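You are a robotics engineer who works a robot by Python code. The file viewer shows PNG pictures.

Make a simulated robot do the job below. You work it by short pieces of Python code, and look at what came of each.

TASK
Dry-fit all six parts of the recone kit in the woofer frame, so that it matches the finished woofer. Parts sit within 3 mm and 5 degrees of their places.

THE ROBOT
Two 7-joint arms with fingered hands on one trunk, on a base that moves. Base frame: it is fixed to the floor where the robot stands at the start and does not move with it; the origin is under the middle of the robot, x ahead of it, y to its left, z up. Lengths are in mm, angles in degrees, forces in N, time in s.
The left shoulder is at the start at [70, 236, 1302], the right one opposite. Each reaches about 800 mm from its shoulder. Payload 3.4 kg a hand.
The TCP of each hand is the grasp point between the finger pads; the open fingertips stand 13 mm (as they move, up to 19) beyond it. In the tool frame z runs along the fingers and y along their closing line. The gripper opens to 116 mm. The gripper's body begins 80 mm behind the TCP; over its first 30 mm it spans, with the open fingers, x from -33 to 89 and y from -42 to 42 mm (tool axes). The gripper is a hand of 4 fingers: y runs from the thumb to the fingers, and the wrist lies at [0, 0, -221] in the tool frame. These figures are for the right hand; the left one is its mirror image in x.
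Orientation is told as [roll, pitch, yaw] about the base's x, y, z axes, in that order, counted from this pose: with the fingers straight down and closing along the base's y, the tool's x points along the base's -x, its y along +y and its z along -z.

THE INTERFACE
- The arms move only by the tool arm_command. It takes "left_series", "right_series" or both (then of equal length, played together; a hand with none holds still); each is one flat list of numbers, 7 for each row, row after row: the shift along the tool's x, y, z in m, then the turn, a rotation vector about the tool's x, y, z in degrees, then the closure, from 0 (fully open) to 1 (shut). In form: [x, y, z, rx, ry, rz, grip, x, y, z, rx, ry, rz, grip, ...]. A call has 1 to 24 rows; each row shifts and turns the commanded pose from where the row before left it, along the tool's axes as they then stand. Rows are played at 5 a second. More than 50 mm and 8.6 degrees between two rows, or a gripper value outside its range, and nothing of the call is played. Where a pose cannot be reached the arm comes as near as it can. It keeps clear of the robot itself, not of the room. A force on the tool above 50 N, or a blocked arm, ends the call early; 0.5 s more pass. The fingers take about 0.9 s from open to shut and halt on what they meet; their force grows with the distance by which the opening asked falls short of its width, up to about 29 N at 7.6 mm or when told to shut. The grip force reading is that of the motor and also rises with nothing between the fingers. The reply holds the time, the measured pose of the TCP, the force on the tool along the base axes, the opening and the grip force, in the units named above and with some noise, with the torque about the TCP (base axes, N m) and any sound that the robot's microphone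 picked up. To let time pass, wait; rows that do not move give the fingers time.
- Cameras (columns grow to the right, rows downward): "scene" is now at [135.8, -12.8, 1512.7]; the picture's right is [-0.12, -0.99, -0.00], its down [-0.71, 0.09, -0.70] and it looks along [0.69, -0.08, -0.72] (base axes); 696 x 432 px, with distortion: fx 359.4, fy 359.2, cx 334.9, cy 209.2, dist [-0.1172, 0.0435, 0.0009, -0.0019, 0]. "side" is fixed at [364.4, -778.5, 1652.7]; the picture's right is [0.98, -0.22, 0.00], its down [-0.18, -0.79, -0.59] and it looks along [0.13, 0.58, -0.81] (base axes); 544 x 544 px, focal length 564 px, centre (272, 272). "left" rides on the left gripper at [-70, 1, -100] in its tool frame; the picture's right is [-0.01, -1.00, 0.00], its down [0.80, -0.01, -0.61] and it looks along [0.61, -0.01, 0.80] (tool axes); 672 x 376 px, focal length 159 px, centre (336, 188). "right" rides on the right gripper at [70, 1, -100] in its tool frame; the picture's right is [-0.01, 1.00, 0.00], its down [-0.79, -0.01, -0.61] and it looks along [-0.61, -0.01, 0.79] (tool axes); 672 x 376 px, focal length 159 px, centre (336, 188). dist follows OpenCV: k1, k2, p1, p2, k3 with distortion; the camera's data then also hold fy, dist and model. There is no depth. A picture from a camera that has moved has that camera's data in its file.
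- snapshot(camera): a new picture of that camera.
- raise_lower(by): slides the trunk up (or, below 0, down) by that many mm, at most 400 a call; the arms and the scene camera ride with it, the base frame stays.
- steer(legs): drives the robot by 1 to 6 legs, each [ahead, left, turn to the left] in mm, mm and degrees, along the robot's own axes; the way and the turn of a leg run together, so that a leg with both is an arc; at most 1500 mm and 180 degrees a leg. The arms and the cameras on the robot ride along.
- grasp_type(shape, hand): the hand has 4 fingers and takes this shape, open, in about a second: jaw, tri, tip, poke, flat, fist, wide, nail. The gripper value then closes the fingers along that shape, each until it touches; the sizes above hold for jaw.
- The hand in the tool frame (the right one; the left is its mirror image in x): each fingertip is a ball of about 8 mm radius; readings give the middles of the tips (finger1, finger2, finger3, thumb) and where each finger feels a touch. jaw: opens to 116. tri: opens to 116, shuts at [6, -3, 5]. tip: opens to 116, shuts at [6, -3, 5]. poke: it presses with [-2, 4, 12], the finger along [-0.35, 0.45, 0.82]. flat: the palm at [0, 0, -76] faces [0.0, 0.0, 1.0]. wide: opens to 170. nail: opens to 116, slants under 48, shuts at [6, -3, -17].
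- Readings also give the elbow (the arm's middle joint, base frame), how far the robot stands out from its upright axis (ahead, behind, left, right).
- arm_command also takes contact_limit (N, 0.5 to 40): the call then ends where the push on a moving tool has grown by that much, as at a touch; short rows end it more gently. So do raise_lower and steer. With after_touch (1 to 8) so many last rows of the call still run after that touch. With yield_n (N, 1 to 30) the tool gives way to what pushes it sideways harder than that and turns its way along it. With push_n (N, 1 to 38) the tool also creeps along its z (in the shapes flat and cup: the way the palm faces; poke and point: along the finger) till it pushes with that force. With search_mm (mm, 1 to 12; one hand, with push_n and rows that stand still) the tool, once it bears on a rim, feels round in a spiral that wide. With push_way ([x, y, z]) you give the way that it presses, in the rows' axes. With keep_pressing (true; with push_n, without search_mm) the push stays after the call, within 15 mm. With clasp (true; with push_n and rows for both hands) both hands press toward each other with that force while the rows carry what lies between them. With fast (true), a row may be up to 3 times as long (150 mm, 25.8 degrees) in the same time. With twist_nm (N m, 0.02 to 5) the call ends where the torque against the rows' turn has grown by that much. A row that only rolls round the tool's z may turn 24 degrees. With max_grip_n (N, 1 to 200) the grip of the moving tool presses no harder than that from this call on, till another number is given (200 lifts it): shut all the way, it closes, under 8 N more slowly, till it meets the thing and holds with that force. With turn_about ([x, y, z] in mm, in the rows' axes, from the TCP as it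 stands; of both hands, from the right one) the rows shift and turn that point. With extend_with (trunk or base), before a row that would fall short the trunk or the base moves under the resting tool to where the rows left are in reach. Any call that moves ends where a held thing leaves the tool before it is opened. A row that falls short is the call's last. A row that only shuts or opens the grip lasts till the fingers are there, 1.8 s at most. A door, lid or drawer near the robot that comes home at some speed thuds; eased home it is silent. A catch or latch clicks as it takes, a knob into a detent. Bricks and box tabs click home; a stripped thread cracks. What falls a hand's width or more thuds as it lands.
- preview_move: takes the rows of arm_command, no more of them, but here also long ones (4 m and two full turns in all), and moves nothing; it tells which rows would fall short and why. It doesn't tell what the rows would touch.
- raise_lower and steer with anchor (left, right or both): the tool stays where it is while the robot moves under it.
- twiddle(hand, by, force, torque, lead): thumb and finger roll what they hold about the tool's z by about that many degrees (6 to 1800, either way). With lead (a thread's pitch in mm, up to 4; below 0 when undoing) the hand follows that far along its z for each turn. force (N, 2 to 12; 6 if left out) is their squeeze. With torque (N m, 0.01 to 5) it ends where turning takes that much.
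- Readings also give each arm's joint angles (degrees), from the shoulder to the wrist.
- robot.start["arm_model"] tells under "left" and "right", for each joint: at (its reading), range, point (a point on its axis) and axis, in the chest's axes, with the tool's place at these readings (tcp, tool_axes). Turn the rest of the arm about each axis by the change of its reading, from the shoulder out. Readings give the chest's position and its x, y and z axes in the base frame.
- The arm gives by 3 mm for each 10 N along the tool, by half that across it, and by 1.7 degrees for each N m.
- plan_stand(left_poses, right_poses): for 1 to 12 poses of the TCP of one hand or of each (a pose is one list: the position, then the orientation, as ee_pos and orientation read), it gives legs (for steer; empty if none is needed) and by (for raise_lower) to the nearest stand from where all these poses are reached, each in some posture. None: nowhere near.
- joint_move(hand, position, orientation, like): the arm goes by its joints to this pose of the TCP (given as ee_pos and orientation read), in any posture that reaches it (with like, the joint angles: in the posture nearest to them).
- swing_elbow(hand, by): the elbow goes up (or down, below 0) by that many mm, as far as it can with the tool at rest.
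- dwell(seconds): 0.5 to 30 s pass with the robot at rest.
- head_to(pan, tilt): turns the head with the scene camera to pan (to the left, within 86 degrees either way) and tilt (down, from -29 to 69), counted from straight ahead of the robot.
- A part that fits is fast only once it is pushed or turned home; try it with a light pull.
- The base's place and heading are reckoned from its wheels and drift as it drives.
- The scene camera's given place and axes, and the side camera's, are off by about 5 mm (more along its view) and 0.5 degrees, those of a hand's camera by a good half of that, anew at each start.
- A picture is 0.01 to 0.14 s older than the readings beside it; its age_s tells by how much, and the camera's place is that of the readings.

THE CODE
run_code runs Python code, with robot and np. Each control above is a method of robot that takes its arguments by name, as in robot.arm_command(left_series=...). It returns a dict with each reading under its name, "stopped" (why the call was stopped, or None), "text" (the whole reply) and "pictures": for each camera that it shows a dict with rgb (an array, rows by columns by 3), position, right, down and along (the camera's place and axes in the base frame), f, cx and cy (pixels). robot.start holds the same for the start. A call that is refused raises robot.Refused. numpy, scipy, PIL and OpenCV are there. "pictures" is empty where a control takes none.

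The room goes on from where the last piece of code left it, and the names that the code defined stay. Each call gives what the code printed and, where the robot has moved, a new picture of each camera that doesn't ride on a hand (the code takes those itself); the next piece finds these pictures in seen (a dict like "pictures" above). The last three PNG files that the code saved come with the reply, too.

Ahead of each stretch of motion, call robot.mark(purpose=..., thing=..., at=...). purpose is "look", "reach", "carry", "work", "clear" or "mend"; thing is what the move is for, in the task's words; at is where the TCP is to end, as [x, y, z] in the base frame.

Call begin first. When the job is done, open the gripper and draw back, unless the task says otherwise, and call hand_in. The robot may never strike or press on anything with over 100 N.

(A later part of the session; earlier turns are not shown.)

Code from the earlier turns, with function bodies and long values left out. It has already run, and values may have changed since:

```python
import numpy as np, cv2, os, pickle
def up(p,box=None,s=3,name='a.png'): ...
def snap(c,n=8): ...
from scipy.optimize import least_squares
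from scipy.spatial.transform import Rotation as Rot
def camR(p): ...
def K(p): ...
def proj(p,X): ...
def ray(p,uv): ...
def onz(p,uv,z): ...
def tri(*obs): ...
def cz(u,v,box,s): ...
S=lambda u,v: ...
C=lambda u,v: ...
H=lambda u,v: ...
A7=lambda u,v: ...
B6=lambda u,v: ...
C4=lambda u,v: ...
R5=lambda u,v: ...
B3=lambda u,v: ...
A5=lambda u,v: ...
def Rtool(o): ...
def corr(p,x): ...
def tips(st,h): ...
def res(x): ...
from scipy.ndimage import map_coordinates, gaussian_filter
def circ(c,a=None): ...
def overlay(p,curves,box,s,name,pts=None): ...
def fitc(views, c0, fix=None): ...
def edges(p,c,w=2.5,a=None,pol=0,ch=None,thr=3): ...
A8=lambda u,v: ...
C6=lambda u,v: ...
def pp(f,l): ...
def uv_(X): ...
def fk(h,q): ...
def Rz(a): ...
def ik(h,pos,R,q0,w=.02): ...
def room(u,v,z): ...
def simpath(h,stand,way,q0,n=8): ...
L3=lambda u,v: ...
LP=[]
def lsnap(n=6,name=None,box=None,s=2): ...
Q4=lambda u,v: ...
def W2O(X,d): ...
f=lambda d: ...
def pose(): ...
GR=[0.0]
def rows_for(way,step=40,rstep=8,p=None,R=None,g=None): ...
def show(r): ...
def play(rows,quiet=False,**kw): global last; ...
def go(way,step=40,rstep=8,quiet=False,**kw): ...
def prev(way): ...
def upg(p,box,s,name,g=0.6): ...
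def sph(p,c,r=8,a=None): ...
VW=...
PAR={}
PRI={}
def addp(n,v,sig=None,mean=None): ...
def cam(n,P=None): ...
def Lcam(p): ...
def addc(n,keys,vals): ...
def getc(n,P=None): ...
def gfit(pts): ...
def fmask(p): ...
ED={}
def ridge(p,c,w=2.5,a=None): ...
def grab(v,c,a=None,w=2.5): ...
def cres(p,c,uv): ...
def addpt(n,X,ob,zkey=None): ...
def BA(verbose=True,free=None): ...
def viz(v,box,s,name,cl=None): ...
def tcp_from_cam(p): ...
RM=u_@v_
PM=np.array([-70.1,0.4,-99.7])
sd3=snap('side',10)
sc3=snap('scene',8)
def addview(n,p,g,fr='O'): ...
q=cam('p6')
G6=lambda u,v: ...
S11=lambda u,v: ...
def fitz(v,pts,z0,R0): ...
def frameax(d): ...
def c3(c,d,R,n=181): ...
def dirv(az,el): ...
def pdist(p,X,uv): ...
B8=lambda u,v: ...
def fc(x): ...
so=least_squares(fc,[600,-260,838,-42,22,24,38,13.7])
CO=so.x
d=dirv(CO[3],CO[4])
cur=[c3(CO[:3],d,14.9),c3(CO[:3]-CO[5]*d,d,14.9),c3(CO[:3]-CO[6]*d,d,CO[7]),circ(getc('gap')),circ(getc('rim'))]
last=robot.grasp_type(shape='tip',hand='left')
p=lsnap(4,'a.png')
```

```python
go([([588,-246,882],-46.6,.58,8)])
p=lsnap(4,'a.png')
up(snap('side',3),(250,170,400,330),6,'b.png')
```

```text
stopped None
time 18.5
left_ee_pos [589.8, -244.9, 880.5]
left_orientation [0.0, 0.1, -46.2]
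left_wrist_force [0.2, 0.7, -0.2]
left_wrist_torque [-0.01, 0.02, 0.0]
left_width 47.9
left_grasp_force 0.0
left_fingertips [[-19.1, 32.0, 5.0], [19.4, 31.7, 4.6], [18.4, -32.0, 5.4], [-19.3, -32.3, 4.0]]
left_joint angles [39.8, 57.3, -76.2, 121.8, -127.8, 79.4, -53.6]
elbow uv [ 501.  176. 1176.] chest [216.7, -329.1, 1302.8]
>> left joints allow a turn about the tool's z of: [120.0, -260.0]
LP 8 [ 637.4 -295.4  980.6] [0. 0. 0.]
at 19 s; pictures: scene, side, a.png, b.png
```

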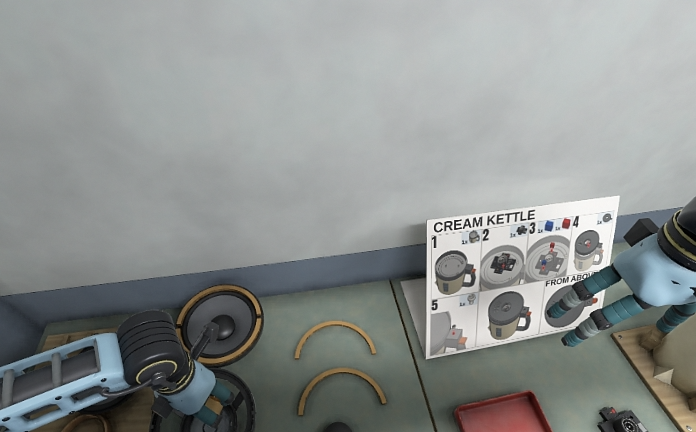

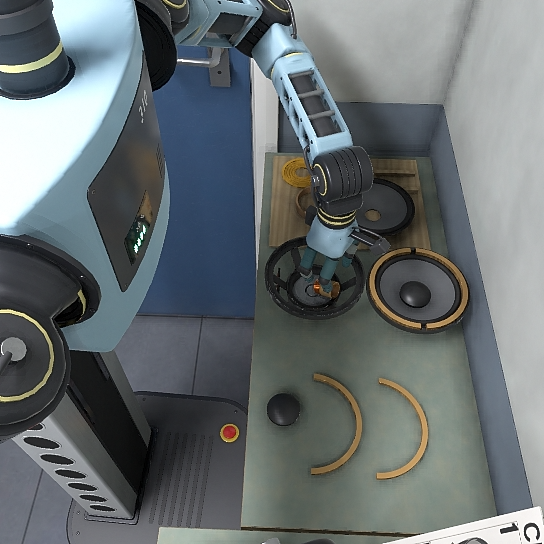

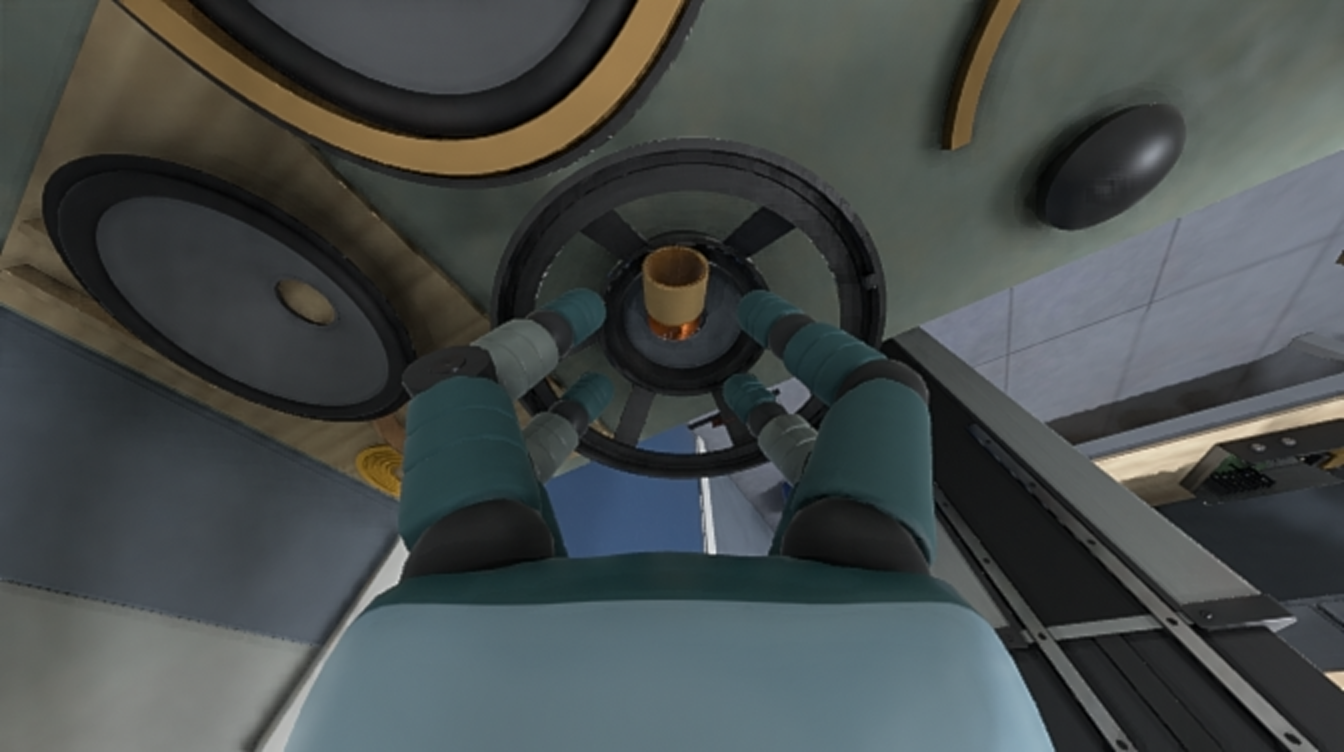

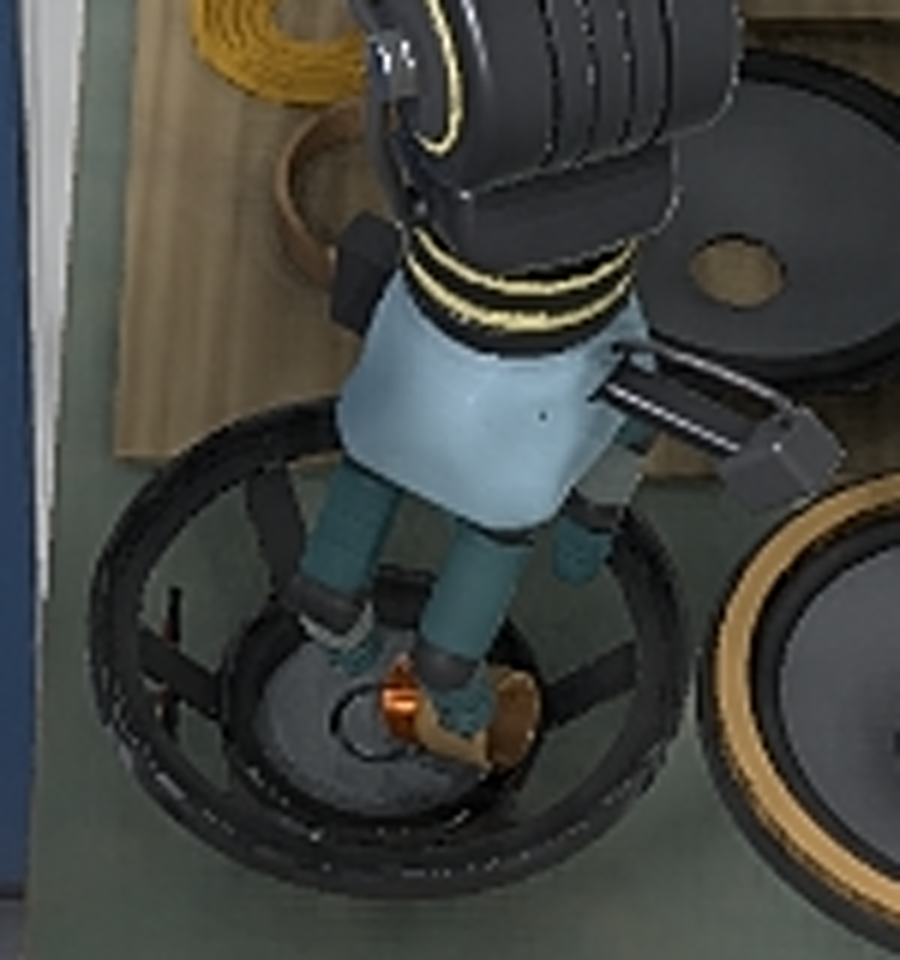

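```python
def toolcam(p):
    q=dict(p); q['position']=PM.copy(); q['right'],q['down'],q['along']=RM; return corr(q,np.array([PAR[f'mL{i}'] for i in range(6)]))
def onx(uv,x):
    q=toolcam(LP[8]); d=ray(q,uv); return q['position']+d*((x-q['position'][0])/d[:,0])[:,None]
print('PIP face',onx([H(450,362)],-29).round(1),onx([H(450,362)],-27).round(1),'DIP',onx([H(548,328),H(797,331)],-19).round(1),'PIP',onx([H(455,385),H(878,392)],-19).round(1))
print('open PIP face',onx([H(422,371)],-28).round(1))
# refit coil with the new view
addview('p8',LP[8],'L'); addview('p7',LP[7],'L')
for w in [2.5,1.5]:
    for v in ['p7','p8']:
        for c in ['fgo','fgi','fco','kci','kco','kh','g1o','g1i']: grab(v,c,w=w)
    BA(False,free=['vp7*','vp8*'])
print([round(PAR[f'vp8{i}'],2) for i in range(6)])
q=cam('p8'); d=dirv(CO[3],CO[4]); cur=[c3(CO[:3],d,14.9),c3(CO[:3]-CO[5]*d,d,14.9),c3(CO[:3]-CO[6]*d,d,CO[7]),circ(getc('gap'))]
overlay(q,cur,(295,110,380,200),11,'a.png')
AZ=CO[3]; pin=CO[:3]-8.5*d; print('pinch',pin)
Rp=Rtool([0,25,AZ]); print(Rp[:,2],Rp[:,0]); TIP=np.array([-19,0,4.])
tcpP=pin-Rp@TIP; print(tcpP)
def frame_clear(X):
    r=np.hypot(X[0]-PAR['px'],X[1]-PAR['py']); prof=np.array([[0,808],[35.4,808],[35.4,814],[46.4,814],[46.4,817.4],[50.3,817.4],[73.3,846],[73.3,849.2],[81,849.2],[81,852],[84,852],[84,859],[88,859],[88,845]])
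    P=np.concatenate([np.linspace(a,b,30) for a,b in zip(prof[:-1],prof[1:])]); return np.hypot(P[:,0]-r,P[:,1]-X[2]).min()
for al in [20,25,28]:
    R_=Rtool([0,al,AZ]); t=pin-R_@TIP
    print(al,[[round(frame_clear(t+R_@np.array([x,sg*y,z])),1) for y,z in [(30,4),(39,-14),(53,-41)]] for x in(-19,19) for sg in(1,-1)],(t+R_@[-89,0,-80]).round())
prev([(tcpP-45*Rp[:,2],Rp),(tcpP,Rp)])
```

```text
PIP face [[-29.   48.8 -41. ]] [[-27.   51.1 -38.1]] DIP [[-19.   39.9  -7.2]
 [-19.  -40.7  -7.8]] PIP [[-19.   54.  -36.7]
 [-19.  -51.3 -38.3]]
open PIP face [[-28.   54.1 -43. ]]
[np.float64(-0.62), np.float64(-0.94), np.float64(0.15), np.float64(-0.03), np.float64(-0.13), np.float64(-0.01)]
pinch [ 597.22702229 -255.76830229  831.28202044]
[-0.29017533  0.30725311 -0.90630779] [-0.622283    0.65890642  0.42261826]
[ 586.56434656 -244.47809275  842.93699856]
20 [[np.float64(9.8), np.float64(11.9), np.float64(16.4)], [np.float64(14.9), np.float64(18.5), np.float64(22.0)], [np.float64(27.9), np.float64(30.6), np.float64(36.3)], [np.float64(32.3), np.float64(40.8), np.float64(44.7)]] [ 662. -324.  886.]
25 [[np.float64(9.8), np.float64(10.8), np.float64(14.1)], [np.float64(14.9), np.float64(17.3), np.float64(19.0)], [np.float64(29.9), np.float64(31.4), np.float64(36.7)], [np.float64(35.2), np.float64(42.0), np.float64(44.6)]] [ 665. -328.  878.]
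28 [[np.float64(9.8), np.float64(10.1), np.float64(12.6)], [np.float64(14.9), np.float64(16.5), np.float64(17.1)], [np.float64(31.0), np.float64(31.8), np.float64(36.8)], [np.float64(36.9), np.float64(42.4), np.float64(44.3)]] [ 667. -329.  873.]
every row is in reach
left fingertips at the last pose, as now bent (base frame): [[619.0, -233.0, 831.0], [596.0, -208.0, 847.0], [549.0, -252.0, 847.0], [573.0, -277.0, 832.0]]
at 19 s; pictures: scene, side, a.png
```

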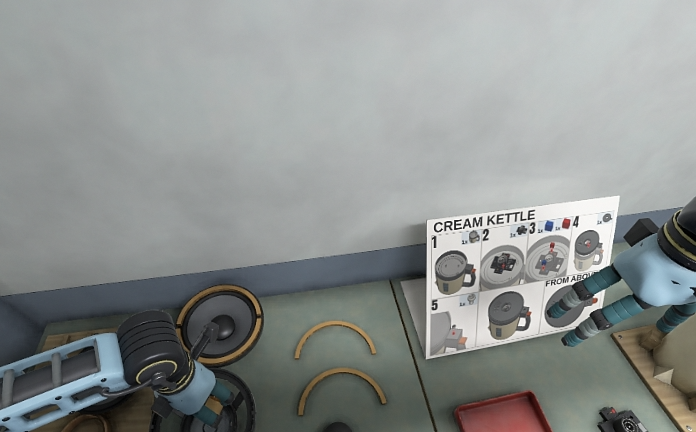

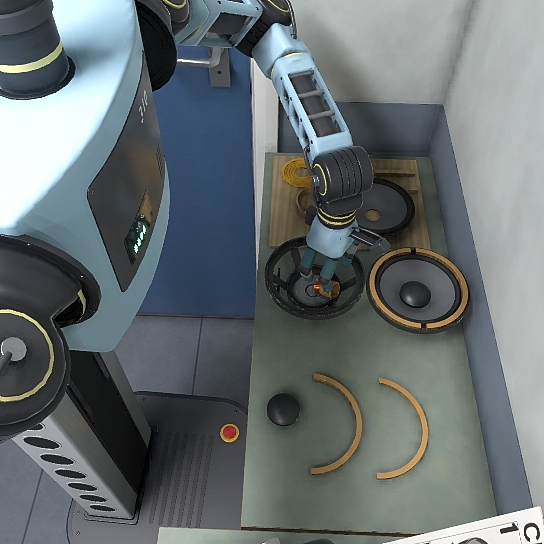

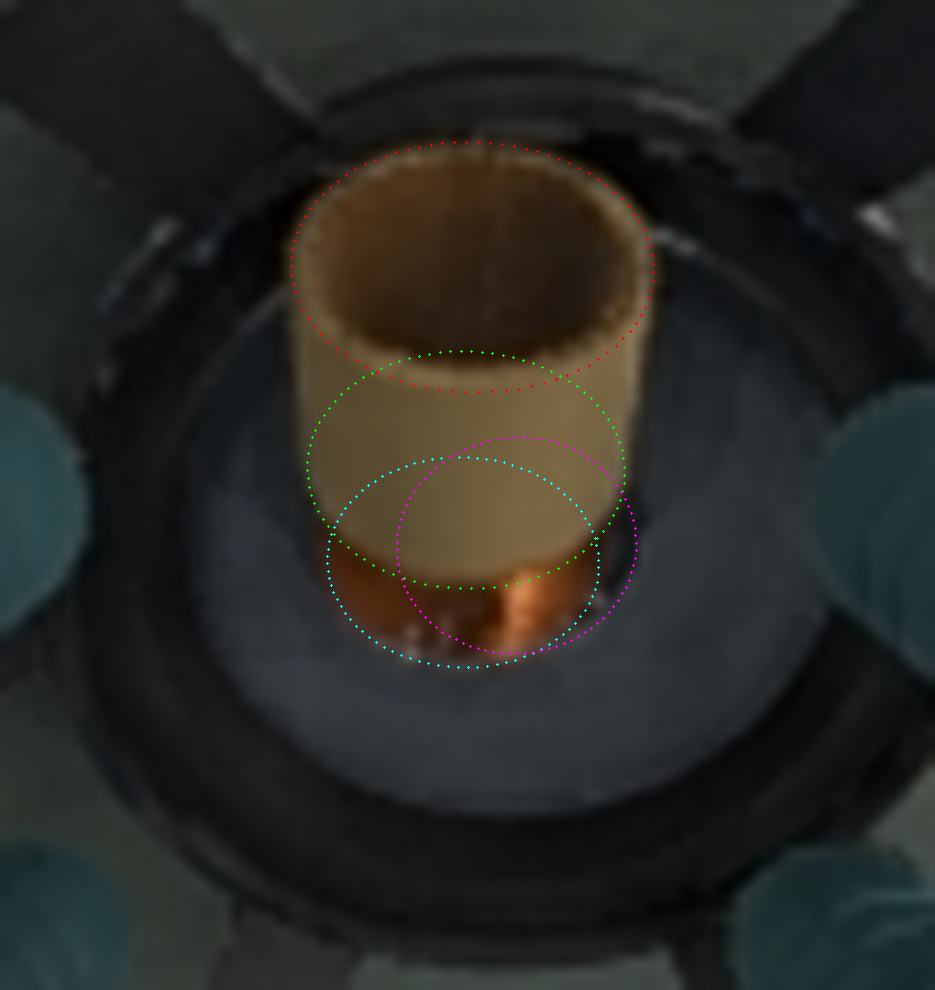

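```python
pin=CO[:3]-9.5*d; Rp=Rtool([0,24,AZ]); tcpP=pin-Rp@TIP
def bestpose():
    t,R=tcp_from_cam(LP[-1]); t2,R2=np.array(last['left_ee_pos']),Rtool(last['left_orientation'])
    return (t+t2)/2, R@Rot.from_rotvec(Rot.from_matrix(R.T@R2).as_rotvec()/2).as_matrix()
def viewpose(v):
    q=cam(v); qt=toolcam(VW[v][0]); R=camR(q).T@camR(qt); return q['position']-R@qt['position'],R
print(bestpose()[0],viewpose('p8')[0])
p0,R0_=viewpose('p8')
play(rows_for([(tcpP-24*Rp[:,2],Rp,.64),(tcpP,Rp,.64,12)],p=p0,R=R0_),contact_limit=4)
p=lsnap(6); upg(p,(260,100,420,230),8,'a.png',.7)
print(tcpP,bestpose()[0])
```

```text
[ 589.16392386 -244.79310449  880.81704541] [ 589.26493587 -244.95127887  880.40720085]
stopped None
time 20.6
left_ee_pos [584.8, -243.9, 843.4]
left_orientation [-0.1, 23.8, -47.0]
left_wrist_force [0.1, 0.4, 1.2]
left_wrist_torque [-0.02, -0.09, -0.04]
left_width 41.5
left_grasp_force 0.0
left_fingertips [[-19.1, 28.8, 3.9], [19.4, 28.8, 4.2], [19.0, -29.2, 4.8], [-18.8, -29.3, 4.7]]
left_joint angles [44.4, 38.7, -79.7, 95.6, -115.8, 95.8, -61.6]
elbow uv [ 546.  107. 1141.] chest [216.8, -329.4, 1302.8]
>> left_touch: [[-21.7, 31.4, 13.5], -, -, -]
>> left joints allow a turn about the tool's z of: [110.0, -250.0]
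LP 9 [ 657.6 -319.6  905.8] [0. 0. 0.]
[ 585.78937924 -243.65751604  842.29071952] [ 585.57606638 -243.55892617  843.19981524]
at 21 s; pictures: scene, side, a.png
```

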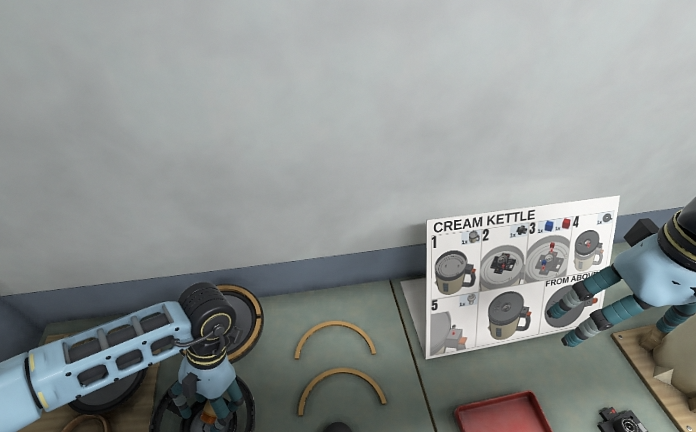

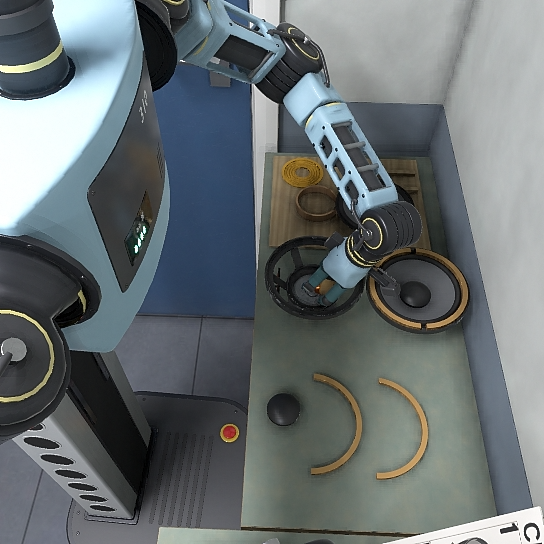

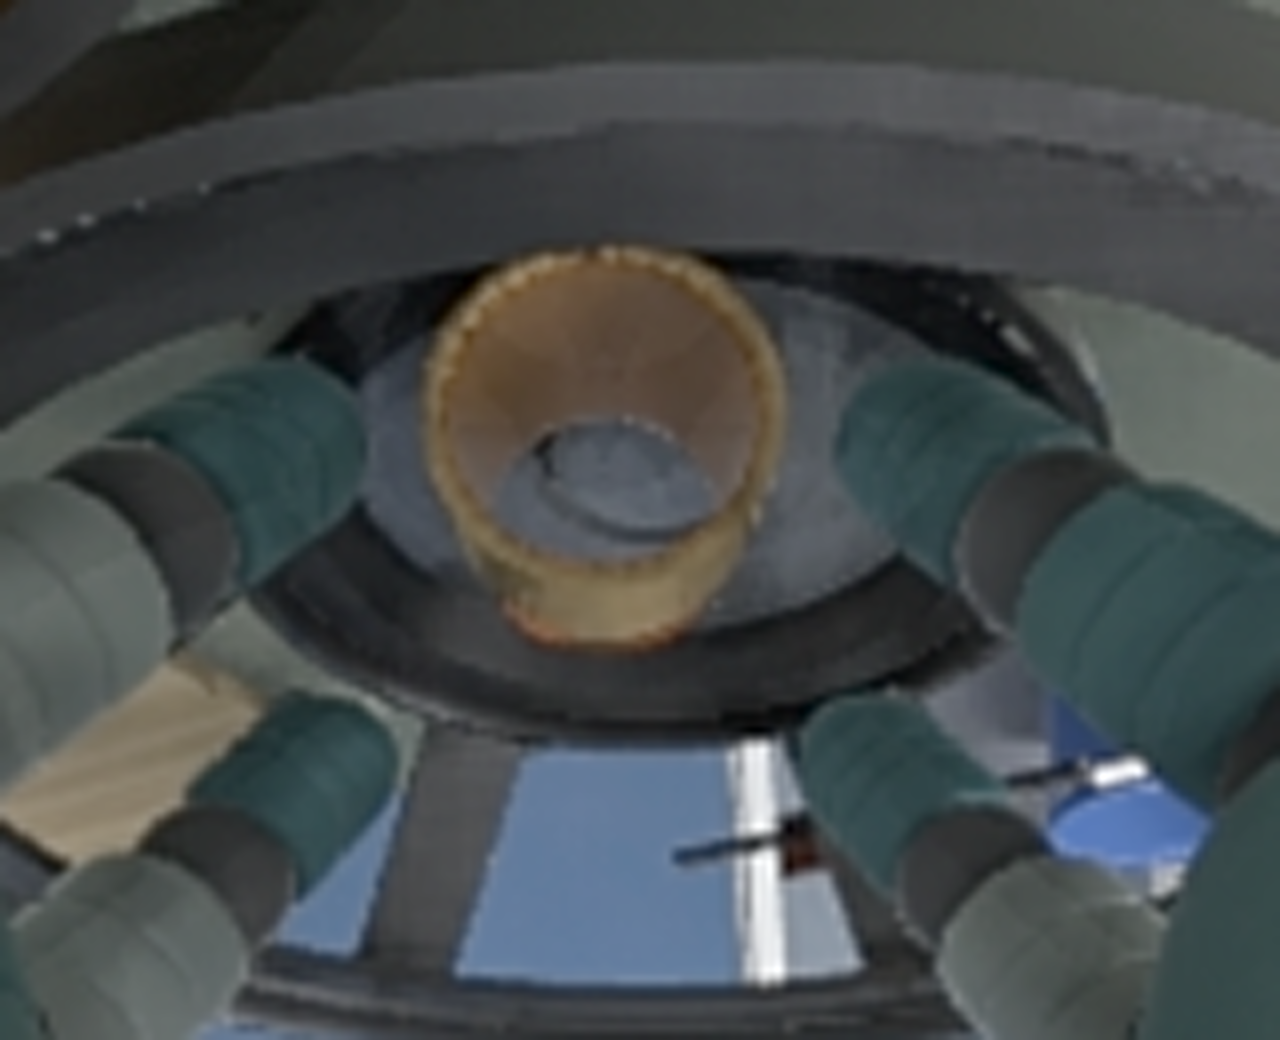

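```python
qt=toolcam(LP[9]); E8=lambda u,v:cz(u,v,(260,100),8)
def fct(x):
    c=x[:3]; d=np.array([np.sin(np.radians(x[3])),np.sin(np.radians(x[4])),np.cos(np.radians(x[3]))]); d/=np.linalg.norm(d)
    return np.r_[pdist(qt,c3(c,d,14.9),pp(E8,[(424,410),(610,241),(789,410),(610,583),(480,285),(735,285),(480,530),(740,530)])),
      pdist(qt,c3(c+23.8*d,d,14.9),pp(E8,[(520,612),(605,642),(690,618)])),pdist(qt,c3(c+37.2*d,d,12.9),pp(E8,[(615,418),(540,440),(690,440),(495,500)]))]
so=least_squares(fct,[-25,0,-3,44,0]); print(so.x.round(1),so.fun.round(1))
c=so.x[:3]; dd=np.array([np.sin(np.radians(so.x[3])),0,np.cos(np.radians(so.x[3]))]); e=np.array([-19,0,4])-c; print('along',e@dd,'perp',e-(e@dd)*dd)
t,R_=bestpose(); print('from world',R_.T@(CO[:3]-t),R_.T@(-d)); print('touch',t+R_@[-21.7,31.4,13.5])
```

```text
[-25.6   0.   -0.7  44.9  -0.8] [ 0.2 -0.6 -0.1 -0.3  0.1  0.1 -0.5  0.   0.2  0.4  0.2 -0.1  0.   0.7
  0.4]
along 7.96775163293746 perp [ 0.97437514 -0.03828724 -0.97002291]
from world [-26.18014975   0.30539295  -2.00907395] [ 0.69751315 -0.00707278  0.7165289 ]
touch [ 618.35570096 -232.75306918  822.03210291]
at 21 s; pictures: none, as the robot has not moved
```

```python
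play([[0,0,0,0,0,0,.70],[-.0005,0,.0005,0,0,0,.74],[0,0,0,0,0,0,1.0]],max_grip_n=12)
p=lsnap(6); upg(p,(260,100,420,230),8,'a.png',.7)
```

```text
stopped None
time 22.5
left_ee_pos [584.7, -243.2, 842.9]
left_orientation [-0.1, 23.8, -47.0]
left_wrist_force [0.5, 0.0, -0.3]
left_wrist_torque [-0.02, 0.01, 0.01]
left_width 19.4
left_grasp_force 0.1
left_fingertips [[-19.1, 22.2, 5.4], [19.1, 10.0, 5.5], [19.0, -10.1, 4.5], [-19.0, -22.2, 4.8]]
left_joint angles [44.4, 38.6, -79.8, 95.5, -115.9, 95.7, -61.6]
elbow uv [ 549.  109. 1142.] chest [216.9, -329.4, 1302.8]
>> left_touch: [[-19.1, 14.3, 4.8], -, -, [-18.2, -15.6, 5.0]]
>> left joints allow a turn about the tool's z of: [110.0, -250.0]
LP 10 [ 657.1 -321.   905.4] [0. 0. 0.]
at 23 s; pictures: scene, side, a.png
```

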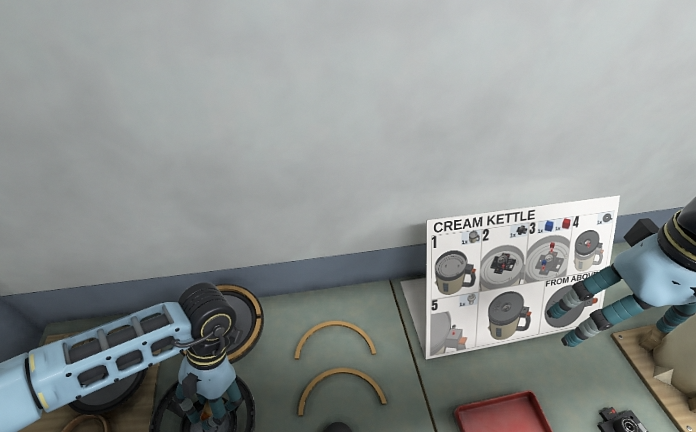

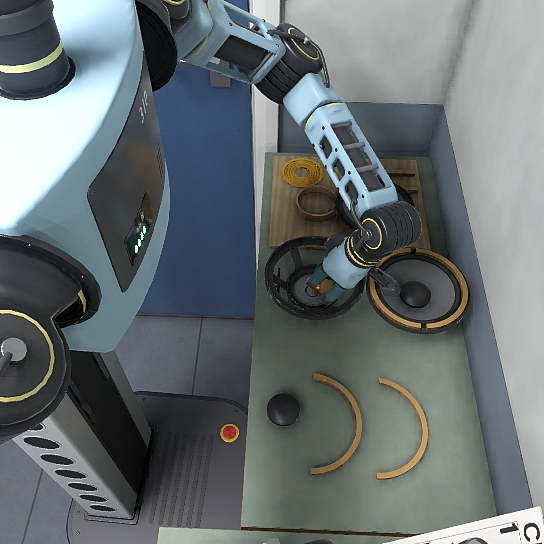

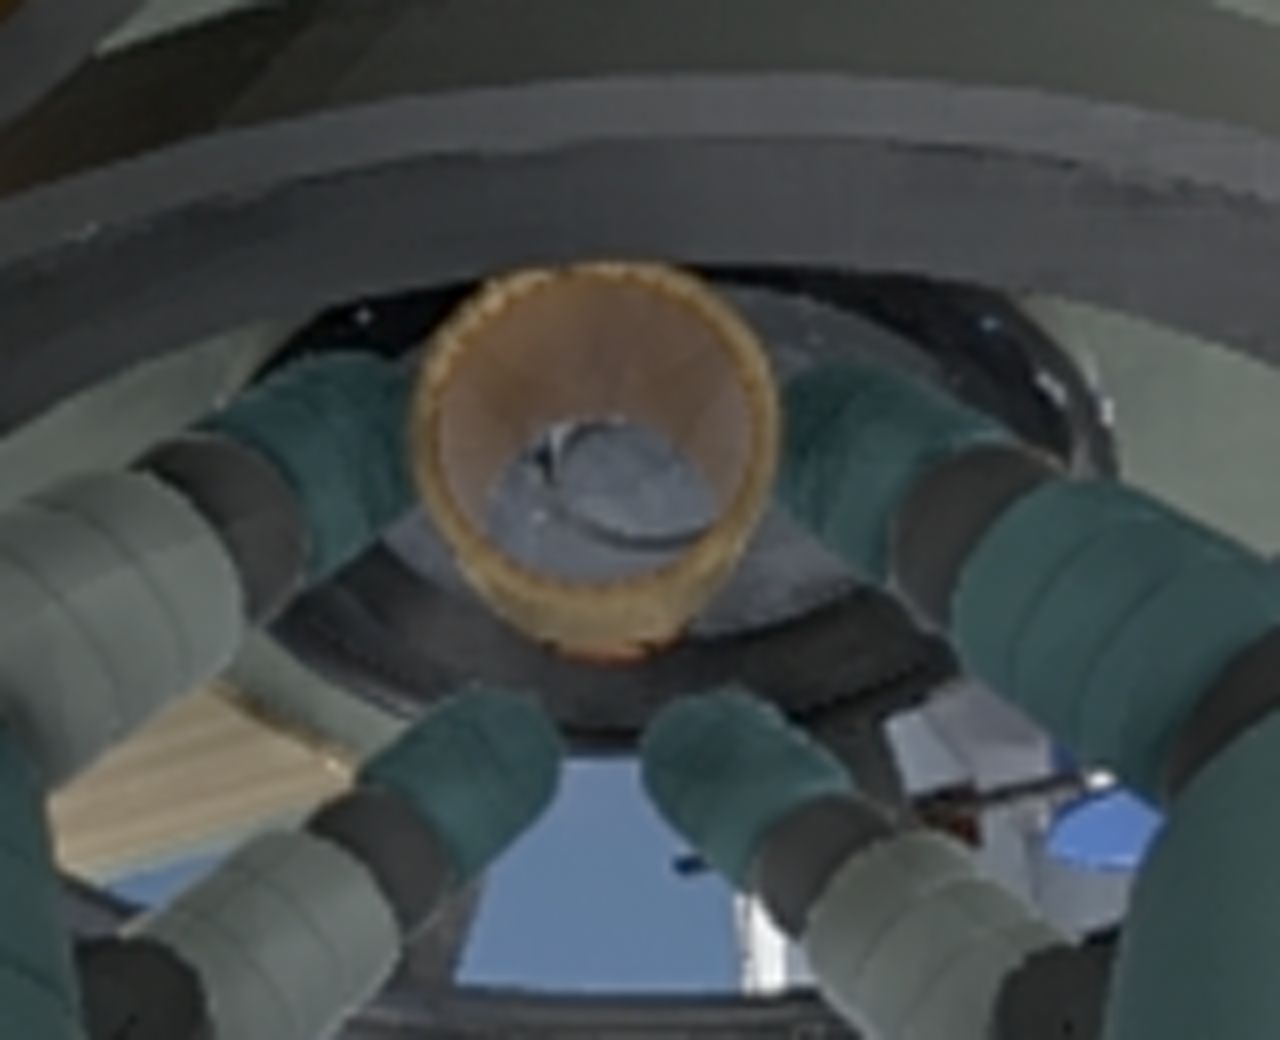

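```python
play([[0,0,0,0,0,0,1.0]]*3)
p=lsnap(6); upg(p,(260,100,420,230),8,'a.png',.7)
```

```text
stopped None
time 23.6
left_ee_pos [584.7, -243.2, 842.9]
left_orientation [-0.1, 23.8, -47.0]
left_wrist_force [-0.4, -0.5, 0.3]
left_wrist_torque [-0.01, -0.02, -0.01]
left_width 17.5
left_grasp_force 12.3
left_fingertips [[-18.8, 19.9, 4.6], [19.3, 4.7, 4.2], [18.6, -5.5, 4.2], [-18.5, -20.5, 4.9]]
left_joint angles [44.4, 38.6, -79.8, 95.5, -115.9, 95.7, -61.6]
elbow uv [ 544.  109. 1143.] chest [216.9, -329.4, 1302.8]
>> left_mean force: [-0.04, -0.19, 0.34]
>> left_touch: [[-19.3, 15.1, 3.9], -, -, [-19.0, -15.2, 3.2]]
>> left joints allow a turn about the tool's z of: [110.0, -250.0]
LP 11 [ 657.1 -321.   905.4] [0. 0. 0.]
at 24 s; pictures: scene, side, a.png
```

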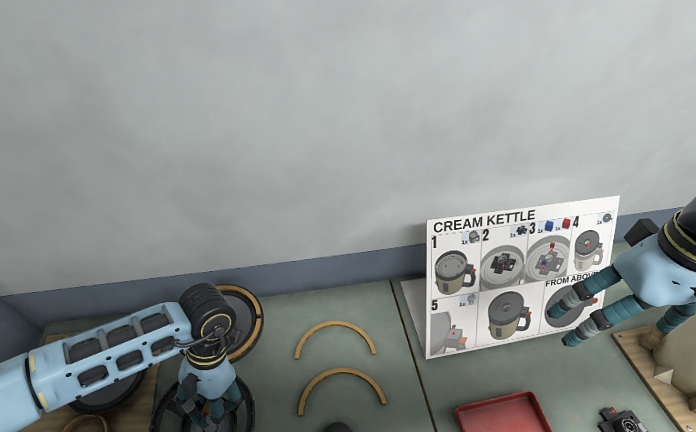

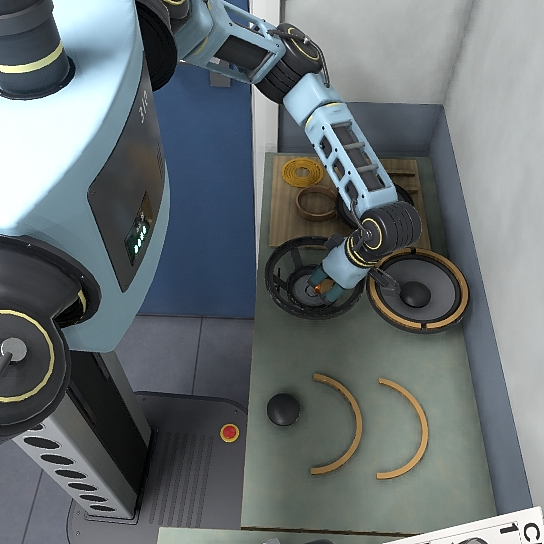

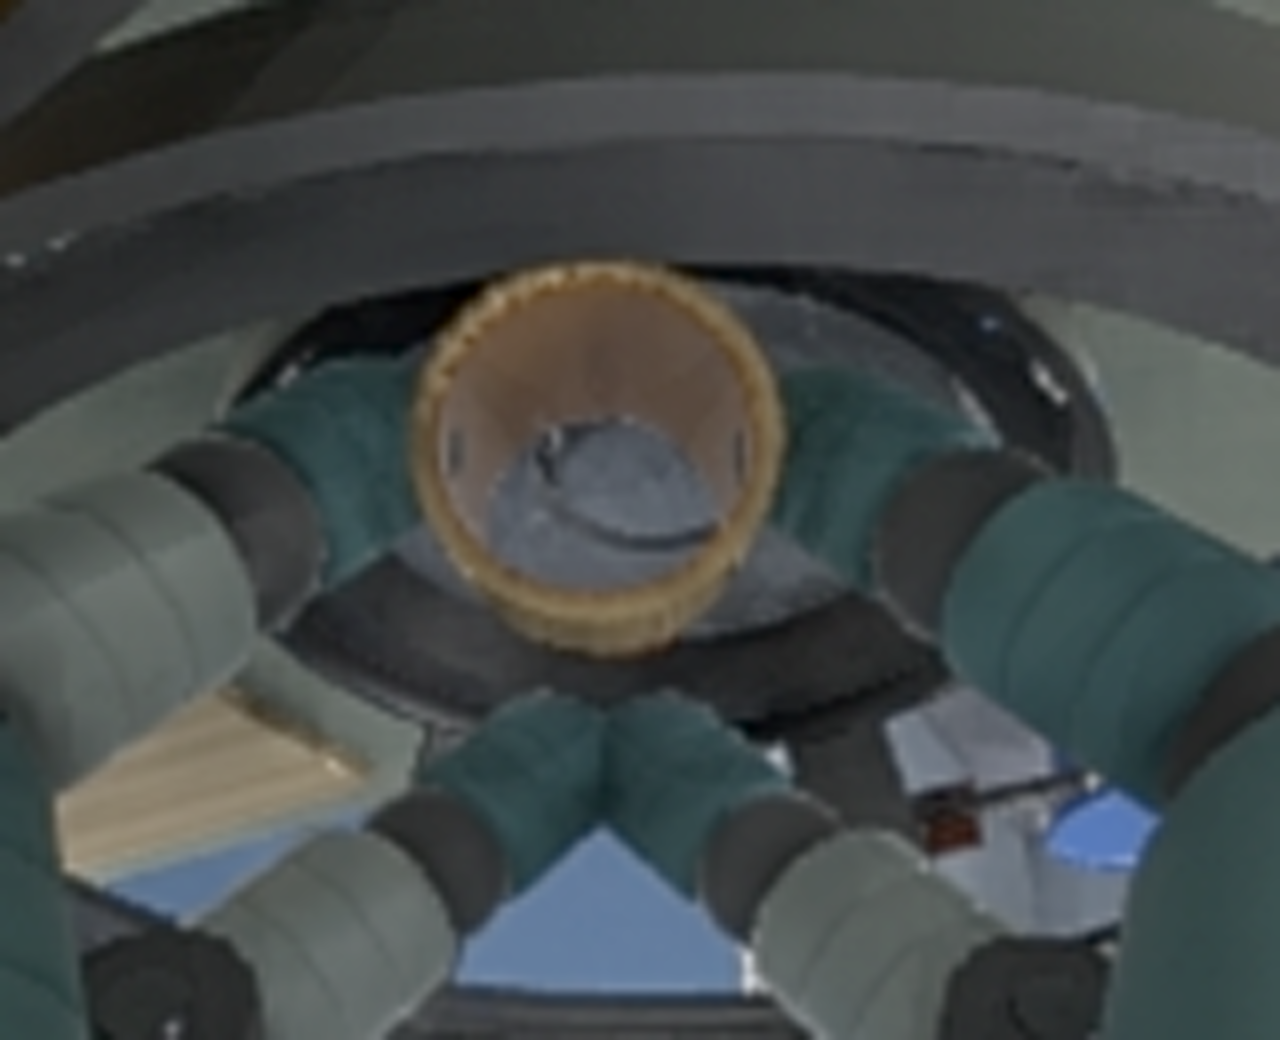

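```python
TIP=np.array([-19,0,4.3])
def pw(P,lean,az,g=None,step=None):
    R=Rtool([0,lean,az]); w=[np.array(P,float)-R@TIP,R,g]
    return w+[step] if step else w
t,R_=bestpose(); pin=t+R_@TIP; print(pin)
spot=room(567,66,0); print(spot)
prev([pw(pin+[-2,3,25],22,AZ),pw([585,-225,900],8,AZ),pw([570,-110,890],-20,AZ),pw(spot+[0,0,830],-28,AZ)])
robot.mark(purpose='mend',thing='voice coil',at=[float(x) for x in pw(spot+[0,0,814],-28,AZ)[0]])
go([pw(pin+[-2,3,25],22,AZ,1,13),pw([588,-235,885],12,AZ,1,18)])
p=lsnap(6); upg(p,(260,100,420,230),8,'a.png',.7)
```

```text
[ 595.92989431 -255.39975692  831.09873426]
[565.18884017 -80.0410829    0.        ]
left hand would fall short: row 9 (row 9: joint 3, 5 at its end (1 is at the shoulder); short by 18.0 mm and 2.0 degrees; another posture of the arm reaches the last pose; with extend_with the robot looks for a place from which the rows are in reach)
left fingertips at the last pose, as now bent (base frame): [[580.0, -67.0, 830.0], [546.0, -53.0, 812.0], [538.0, -60.0, 812.0], [551.0, -94.0, 830.0]]
stopped None
time 25.1
left_ee_pos [577.3, -223.7, 891.7]
left_orientation [0.3, 12.0, -46.6]
left_wrist_force [0.7, 0.2, 0.5]
left_wrist_torque [-0.04, -0.02, -0.05]
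left_width 17.5
left_grasp_force 12.2
left_fingertips [[-18.8, 19.9, 4.6], [19.3, 4.7, 4.2], [18.6, -5.5, 4.2], [-18.5, -20.5, 4.9]]
left_joint angles [43.3, 54.5, -76.4, 118.4, -118.8, 90.5, -55.7]
elbow uv [ 513.  167. 1177.] chest [216.9, -329.3, 1302.8]
>> left_touch: [[-18.8, 14.4, 3.9], -, -, [-19.6, -15.1, 4.0]]
>> left joints allow a turn about the tool's z of: [120.0, -250.0]
LP 12 [ 638.7 -288.8  976.1] [0. 0. 0.]
at 25 s; pictures: scene, side, a.png
```

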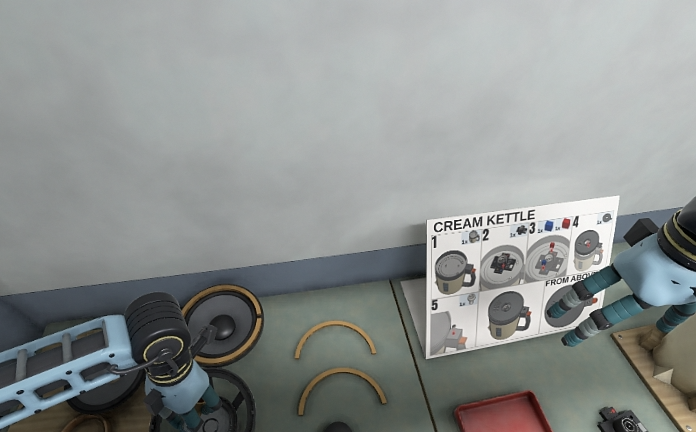

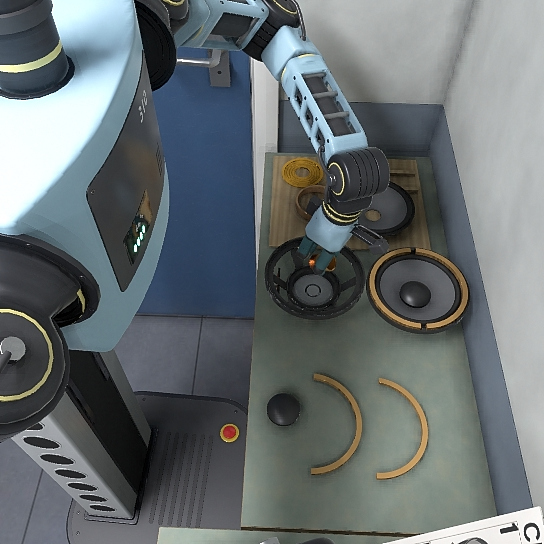

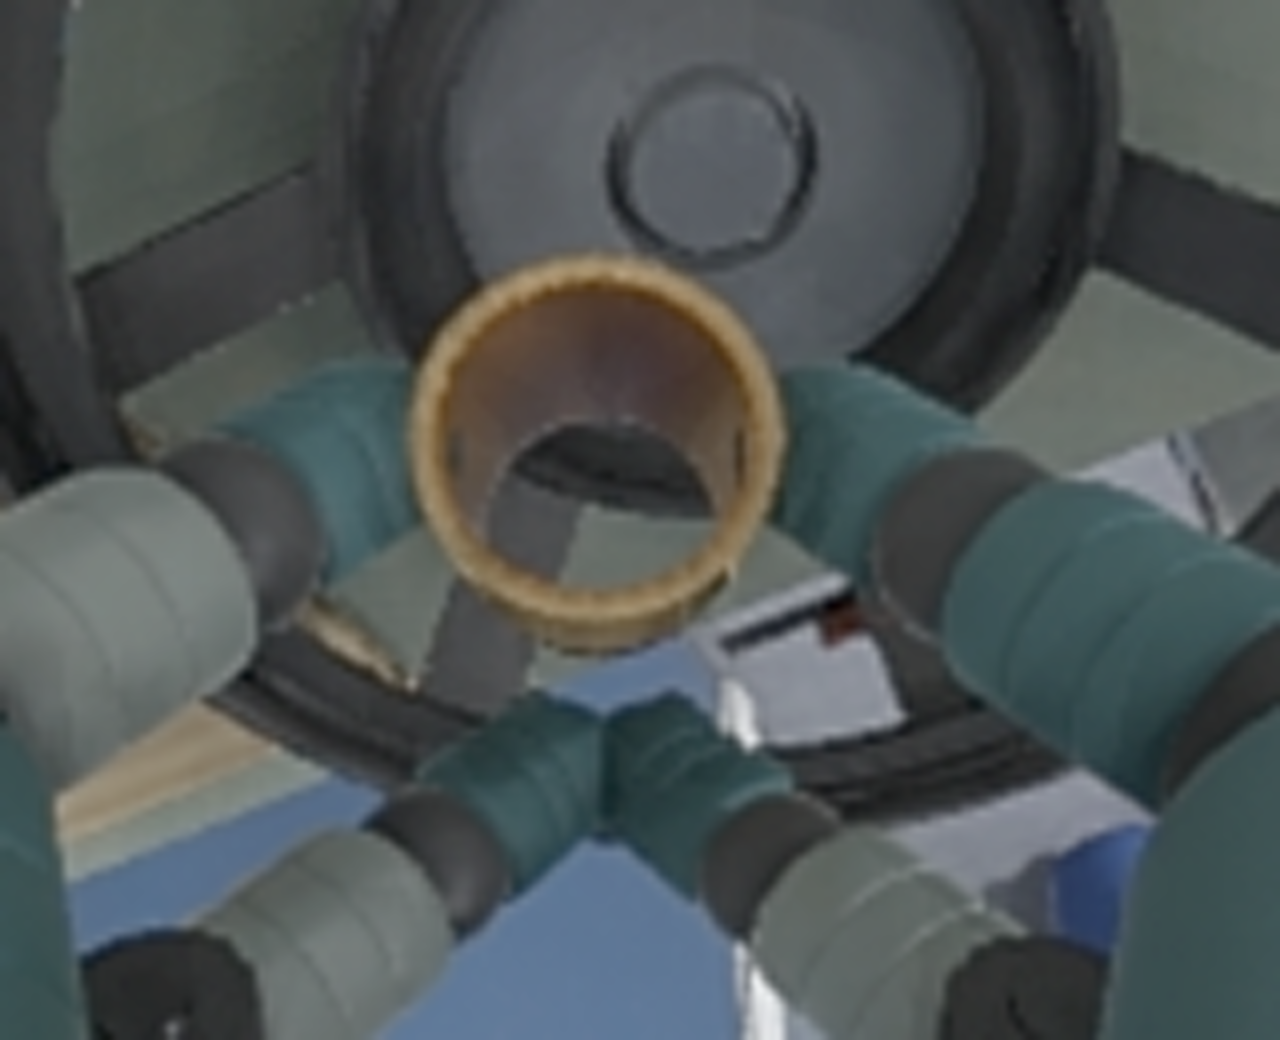

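```python
addview('p12',LP[12],'L')
for w in [2.5,1.5]:
    for c in ['fgo','fgi','fco','kci','kco','kh','spo']: grab('p12',c,w=w)
    BA(False,free=['vp12*'])
print([round(PAR[f'vp12{i}'],2) for i in range(6)],[k for k in ED if k[0]=='p12'])
q=cam('p12'); px,py=PAR['px'],PAR['py']
def polar(p,cx,cy,z,rs,angs):
    g=p['rgb'].astype(float).mean(2)
    return np.array([map_coordinates(g,proj(p,np.c_[cx+rs*np.cos(a),cy+rs*np.sin(a),np.full(len(rs),z)])[:,::-1].T,order=3) for a in np.radians(angs)])
import matplotlib
rs=np.arange(8,19,.5)
print(rs)
for a in [AZ+90,AZ-90,AZ,AZ+180]: print(round(a),polar(q,px,py,807.5,rs,[a-8,a,a+8]).mean(0).round().astype(int))
im=dict(q); im['rgb']=(255*(q['rgb']/255.)**.55).astype(np.uint8)
overlay(im,[circ([px,py,807.5,11.7]),circ([px,py,807.5,14.5])],(325,98,372,142),22,'a.png')
upg(LP[12],(305,125,365,190),16,'b.png',.8)
upg(LP[12],(170,0,520,240),4,'c.png',.6)
```

```text
[np.float64(0.05), np.float64(0.41), np.float64(1.0), np.float64(-0.18), np.float64(-0.01), np.float64(0.05)] [('p12', 'fgo'), ('p12', 'kci'), ('p12', 'kco'), ('p12', 'kh'), ('p12', 'spo')]
Traceback (most recent call last):
  File "code34", line 11, in <module>
    import matplotlib
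ModuleNotFoundError: No module named 'matplotlib'
at 25 s; pictures: none, as the robot has not moved
```

```python
rs=np.arange(8,19,.5)
print(rs)
for a in [AZ+90,AZ-90,AZ,AZ+180]: print(round(a),polar(q,px,py,807.5,rs,[a-8,a,a+8]).mean(0).round().astype(int))
im=dict(q); im['rgb']=(255*(q['rgb']/255.)**.55).astype(np.uint8)
overlay(im,[circ([px,py,807.5,11.7]),circ([px,py,807.5,14.5])],(325,98,372,142),22,'a.png')
upg(LP[12],(305,125,365,190),16,'b.png',.8)
upg(LP[12],(170,0,520,240),4,'c.png',.6)
```

```text
[ 8.   8.5  9.   9.5 10.  10.5 11.  11.5 12.  12.5 13.  13.5 14.  14.5
 15.  15.5 16.  16.5 17.  17.5 18.  18.5]
43 [63 64 66 68 68 61 48 37 29 23 18 22 36 53 64 69 69 68 68 68 68 68]
-137 [62 63 64 66 69 68 61 47 32 20 17 23 35 48 58 63 64 63 62 62 62 62]
-47 [66 66 66 67 69 70 67 63 59 55 52 50 49 51 58 63 64 63 62 62 62 62]
133 [64 65 66 65 60 52 44 40 38 37 37 40 46 54 60 65 70 74 79 83 86 88]
at 25 s; pictures: a.png, b.png, c.png
```

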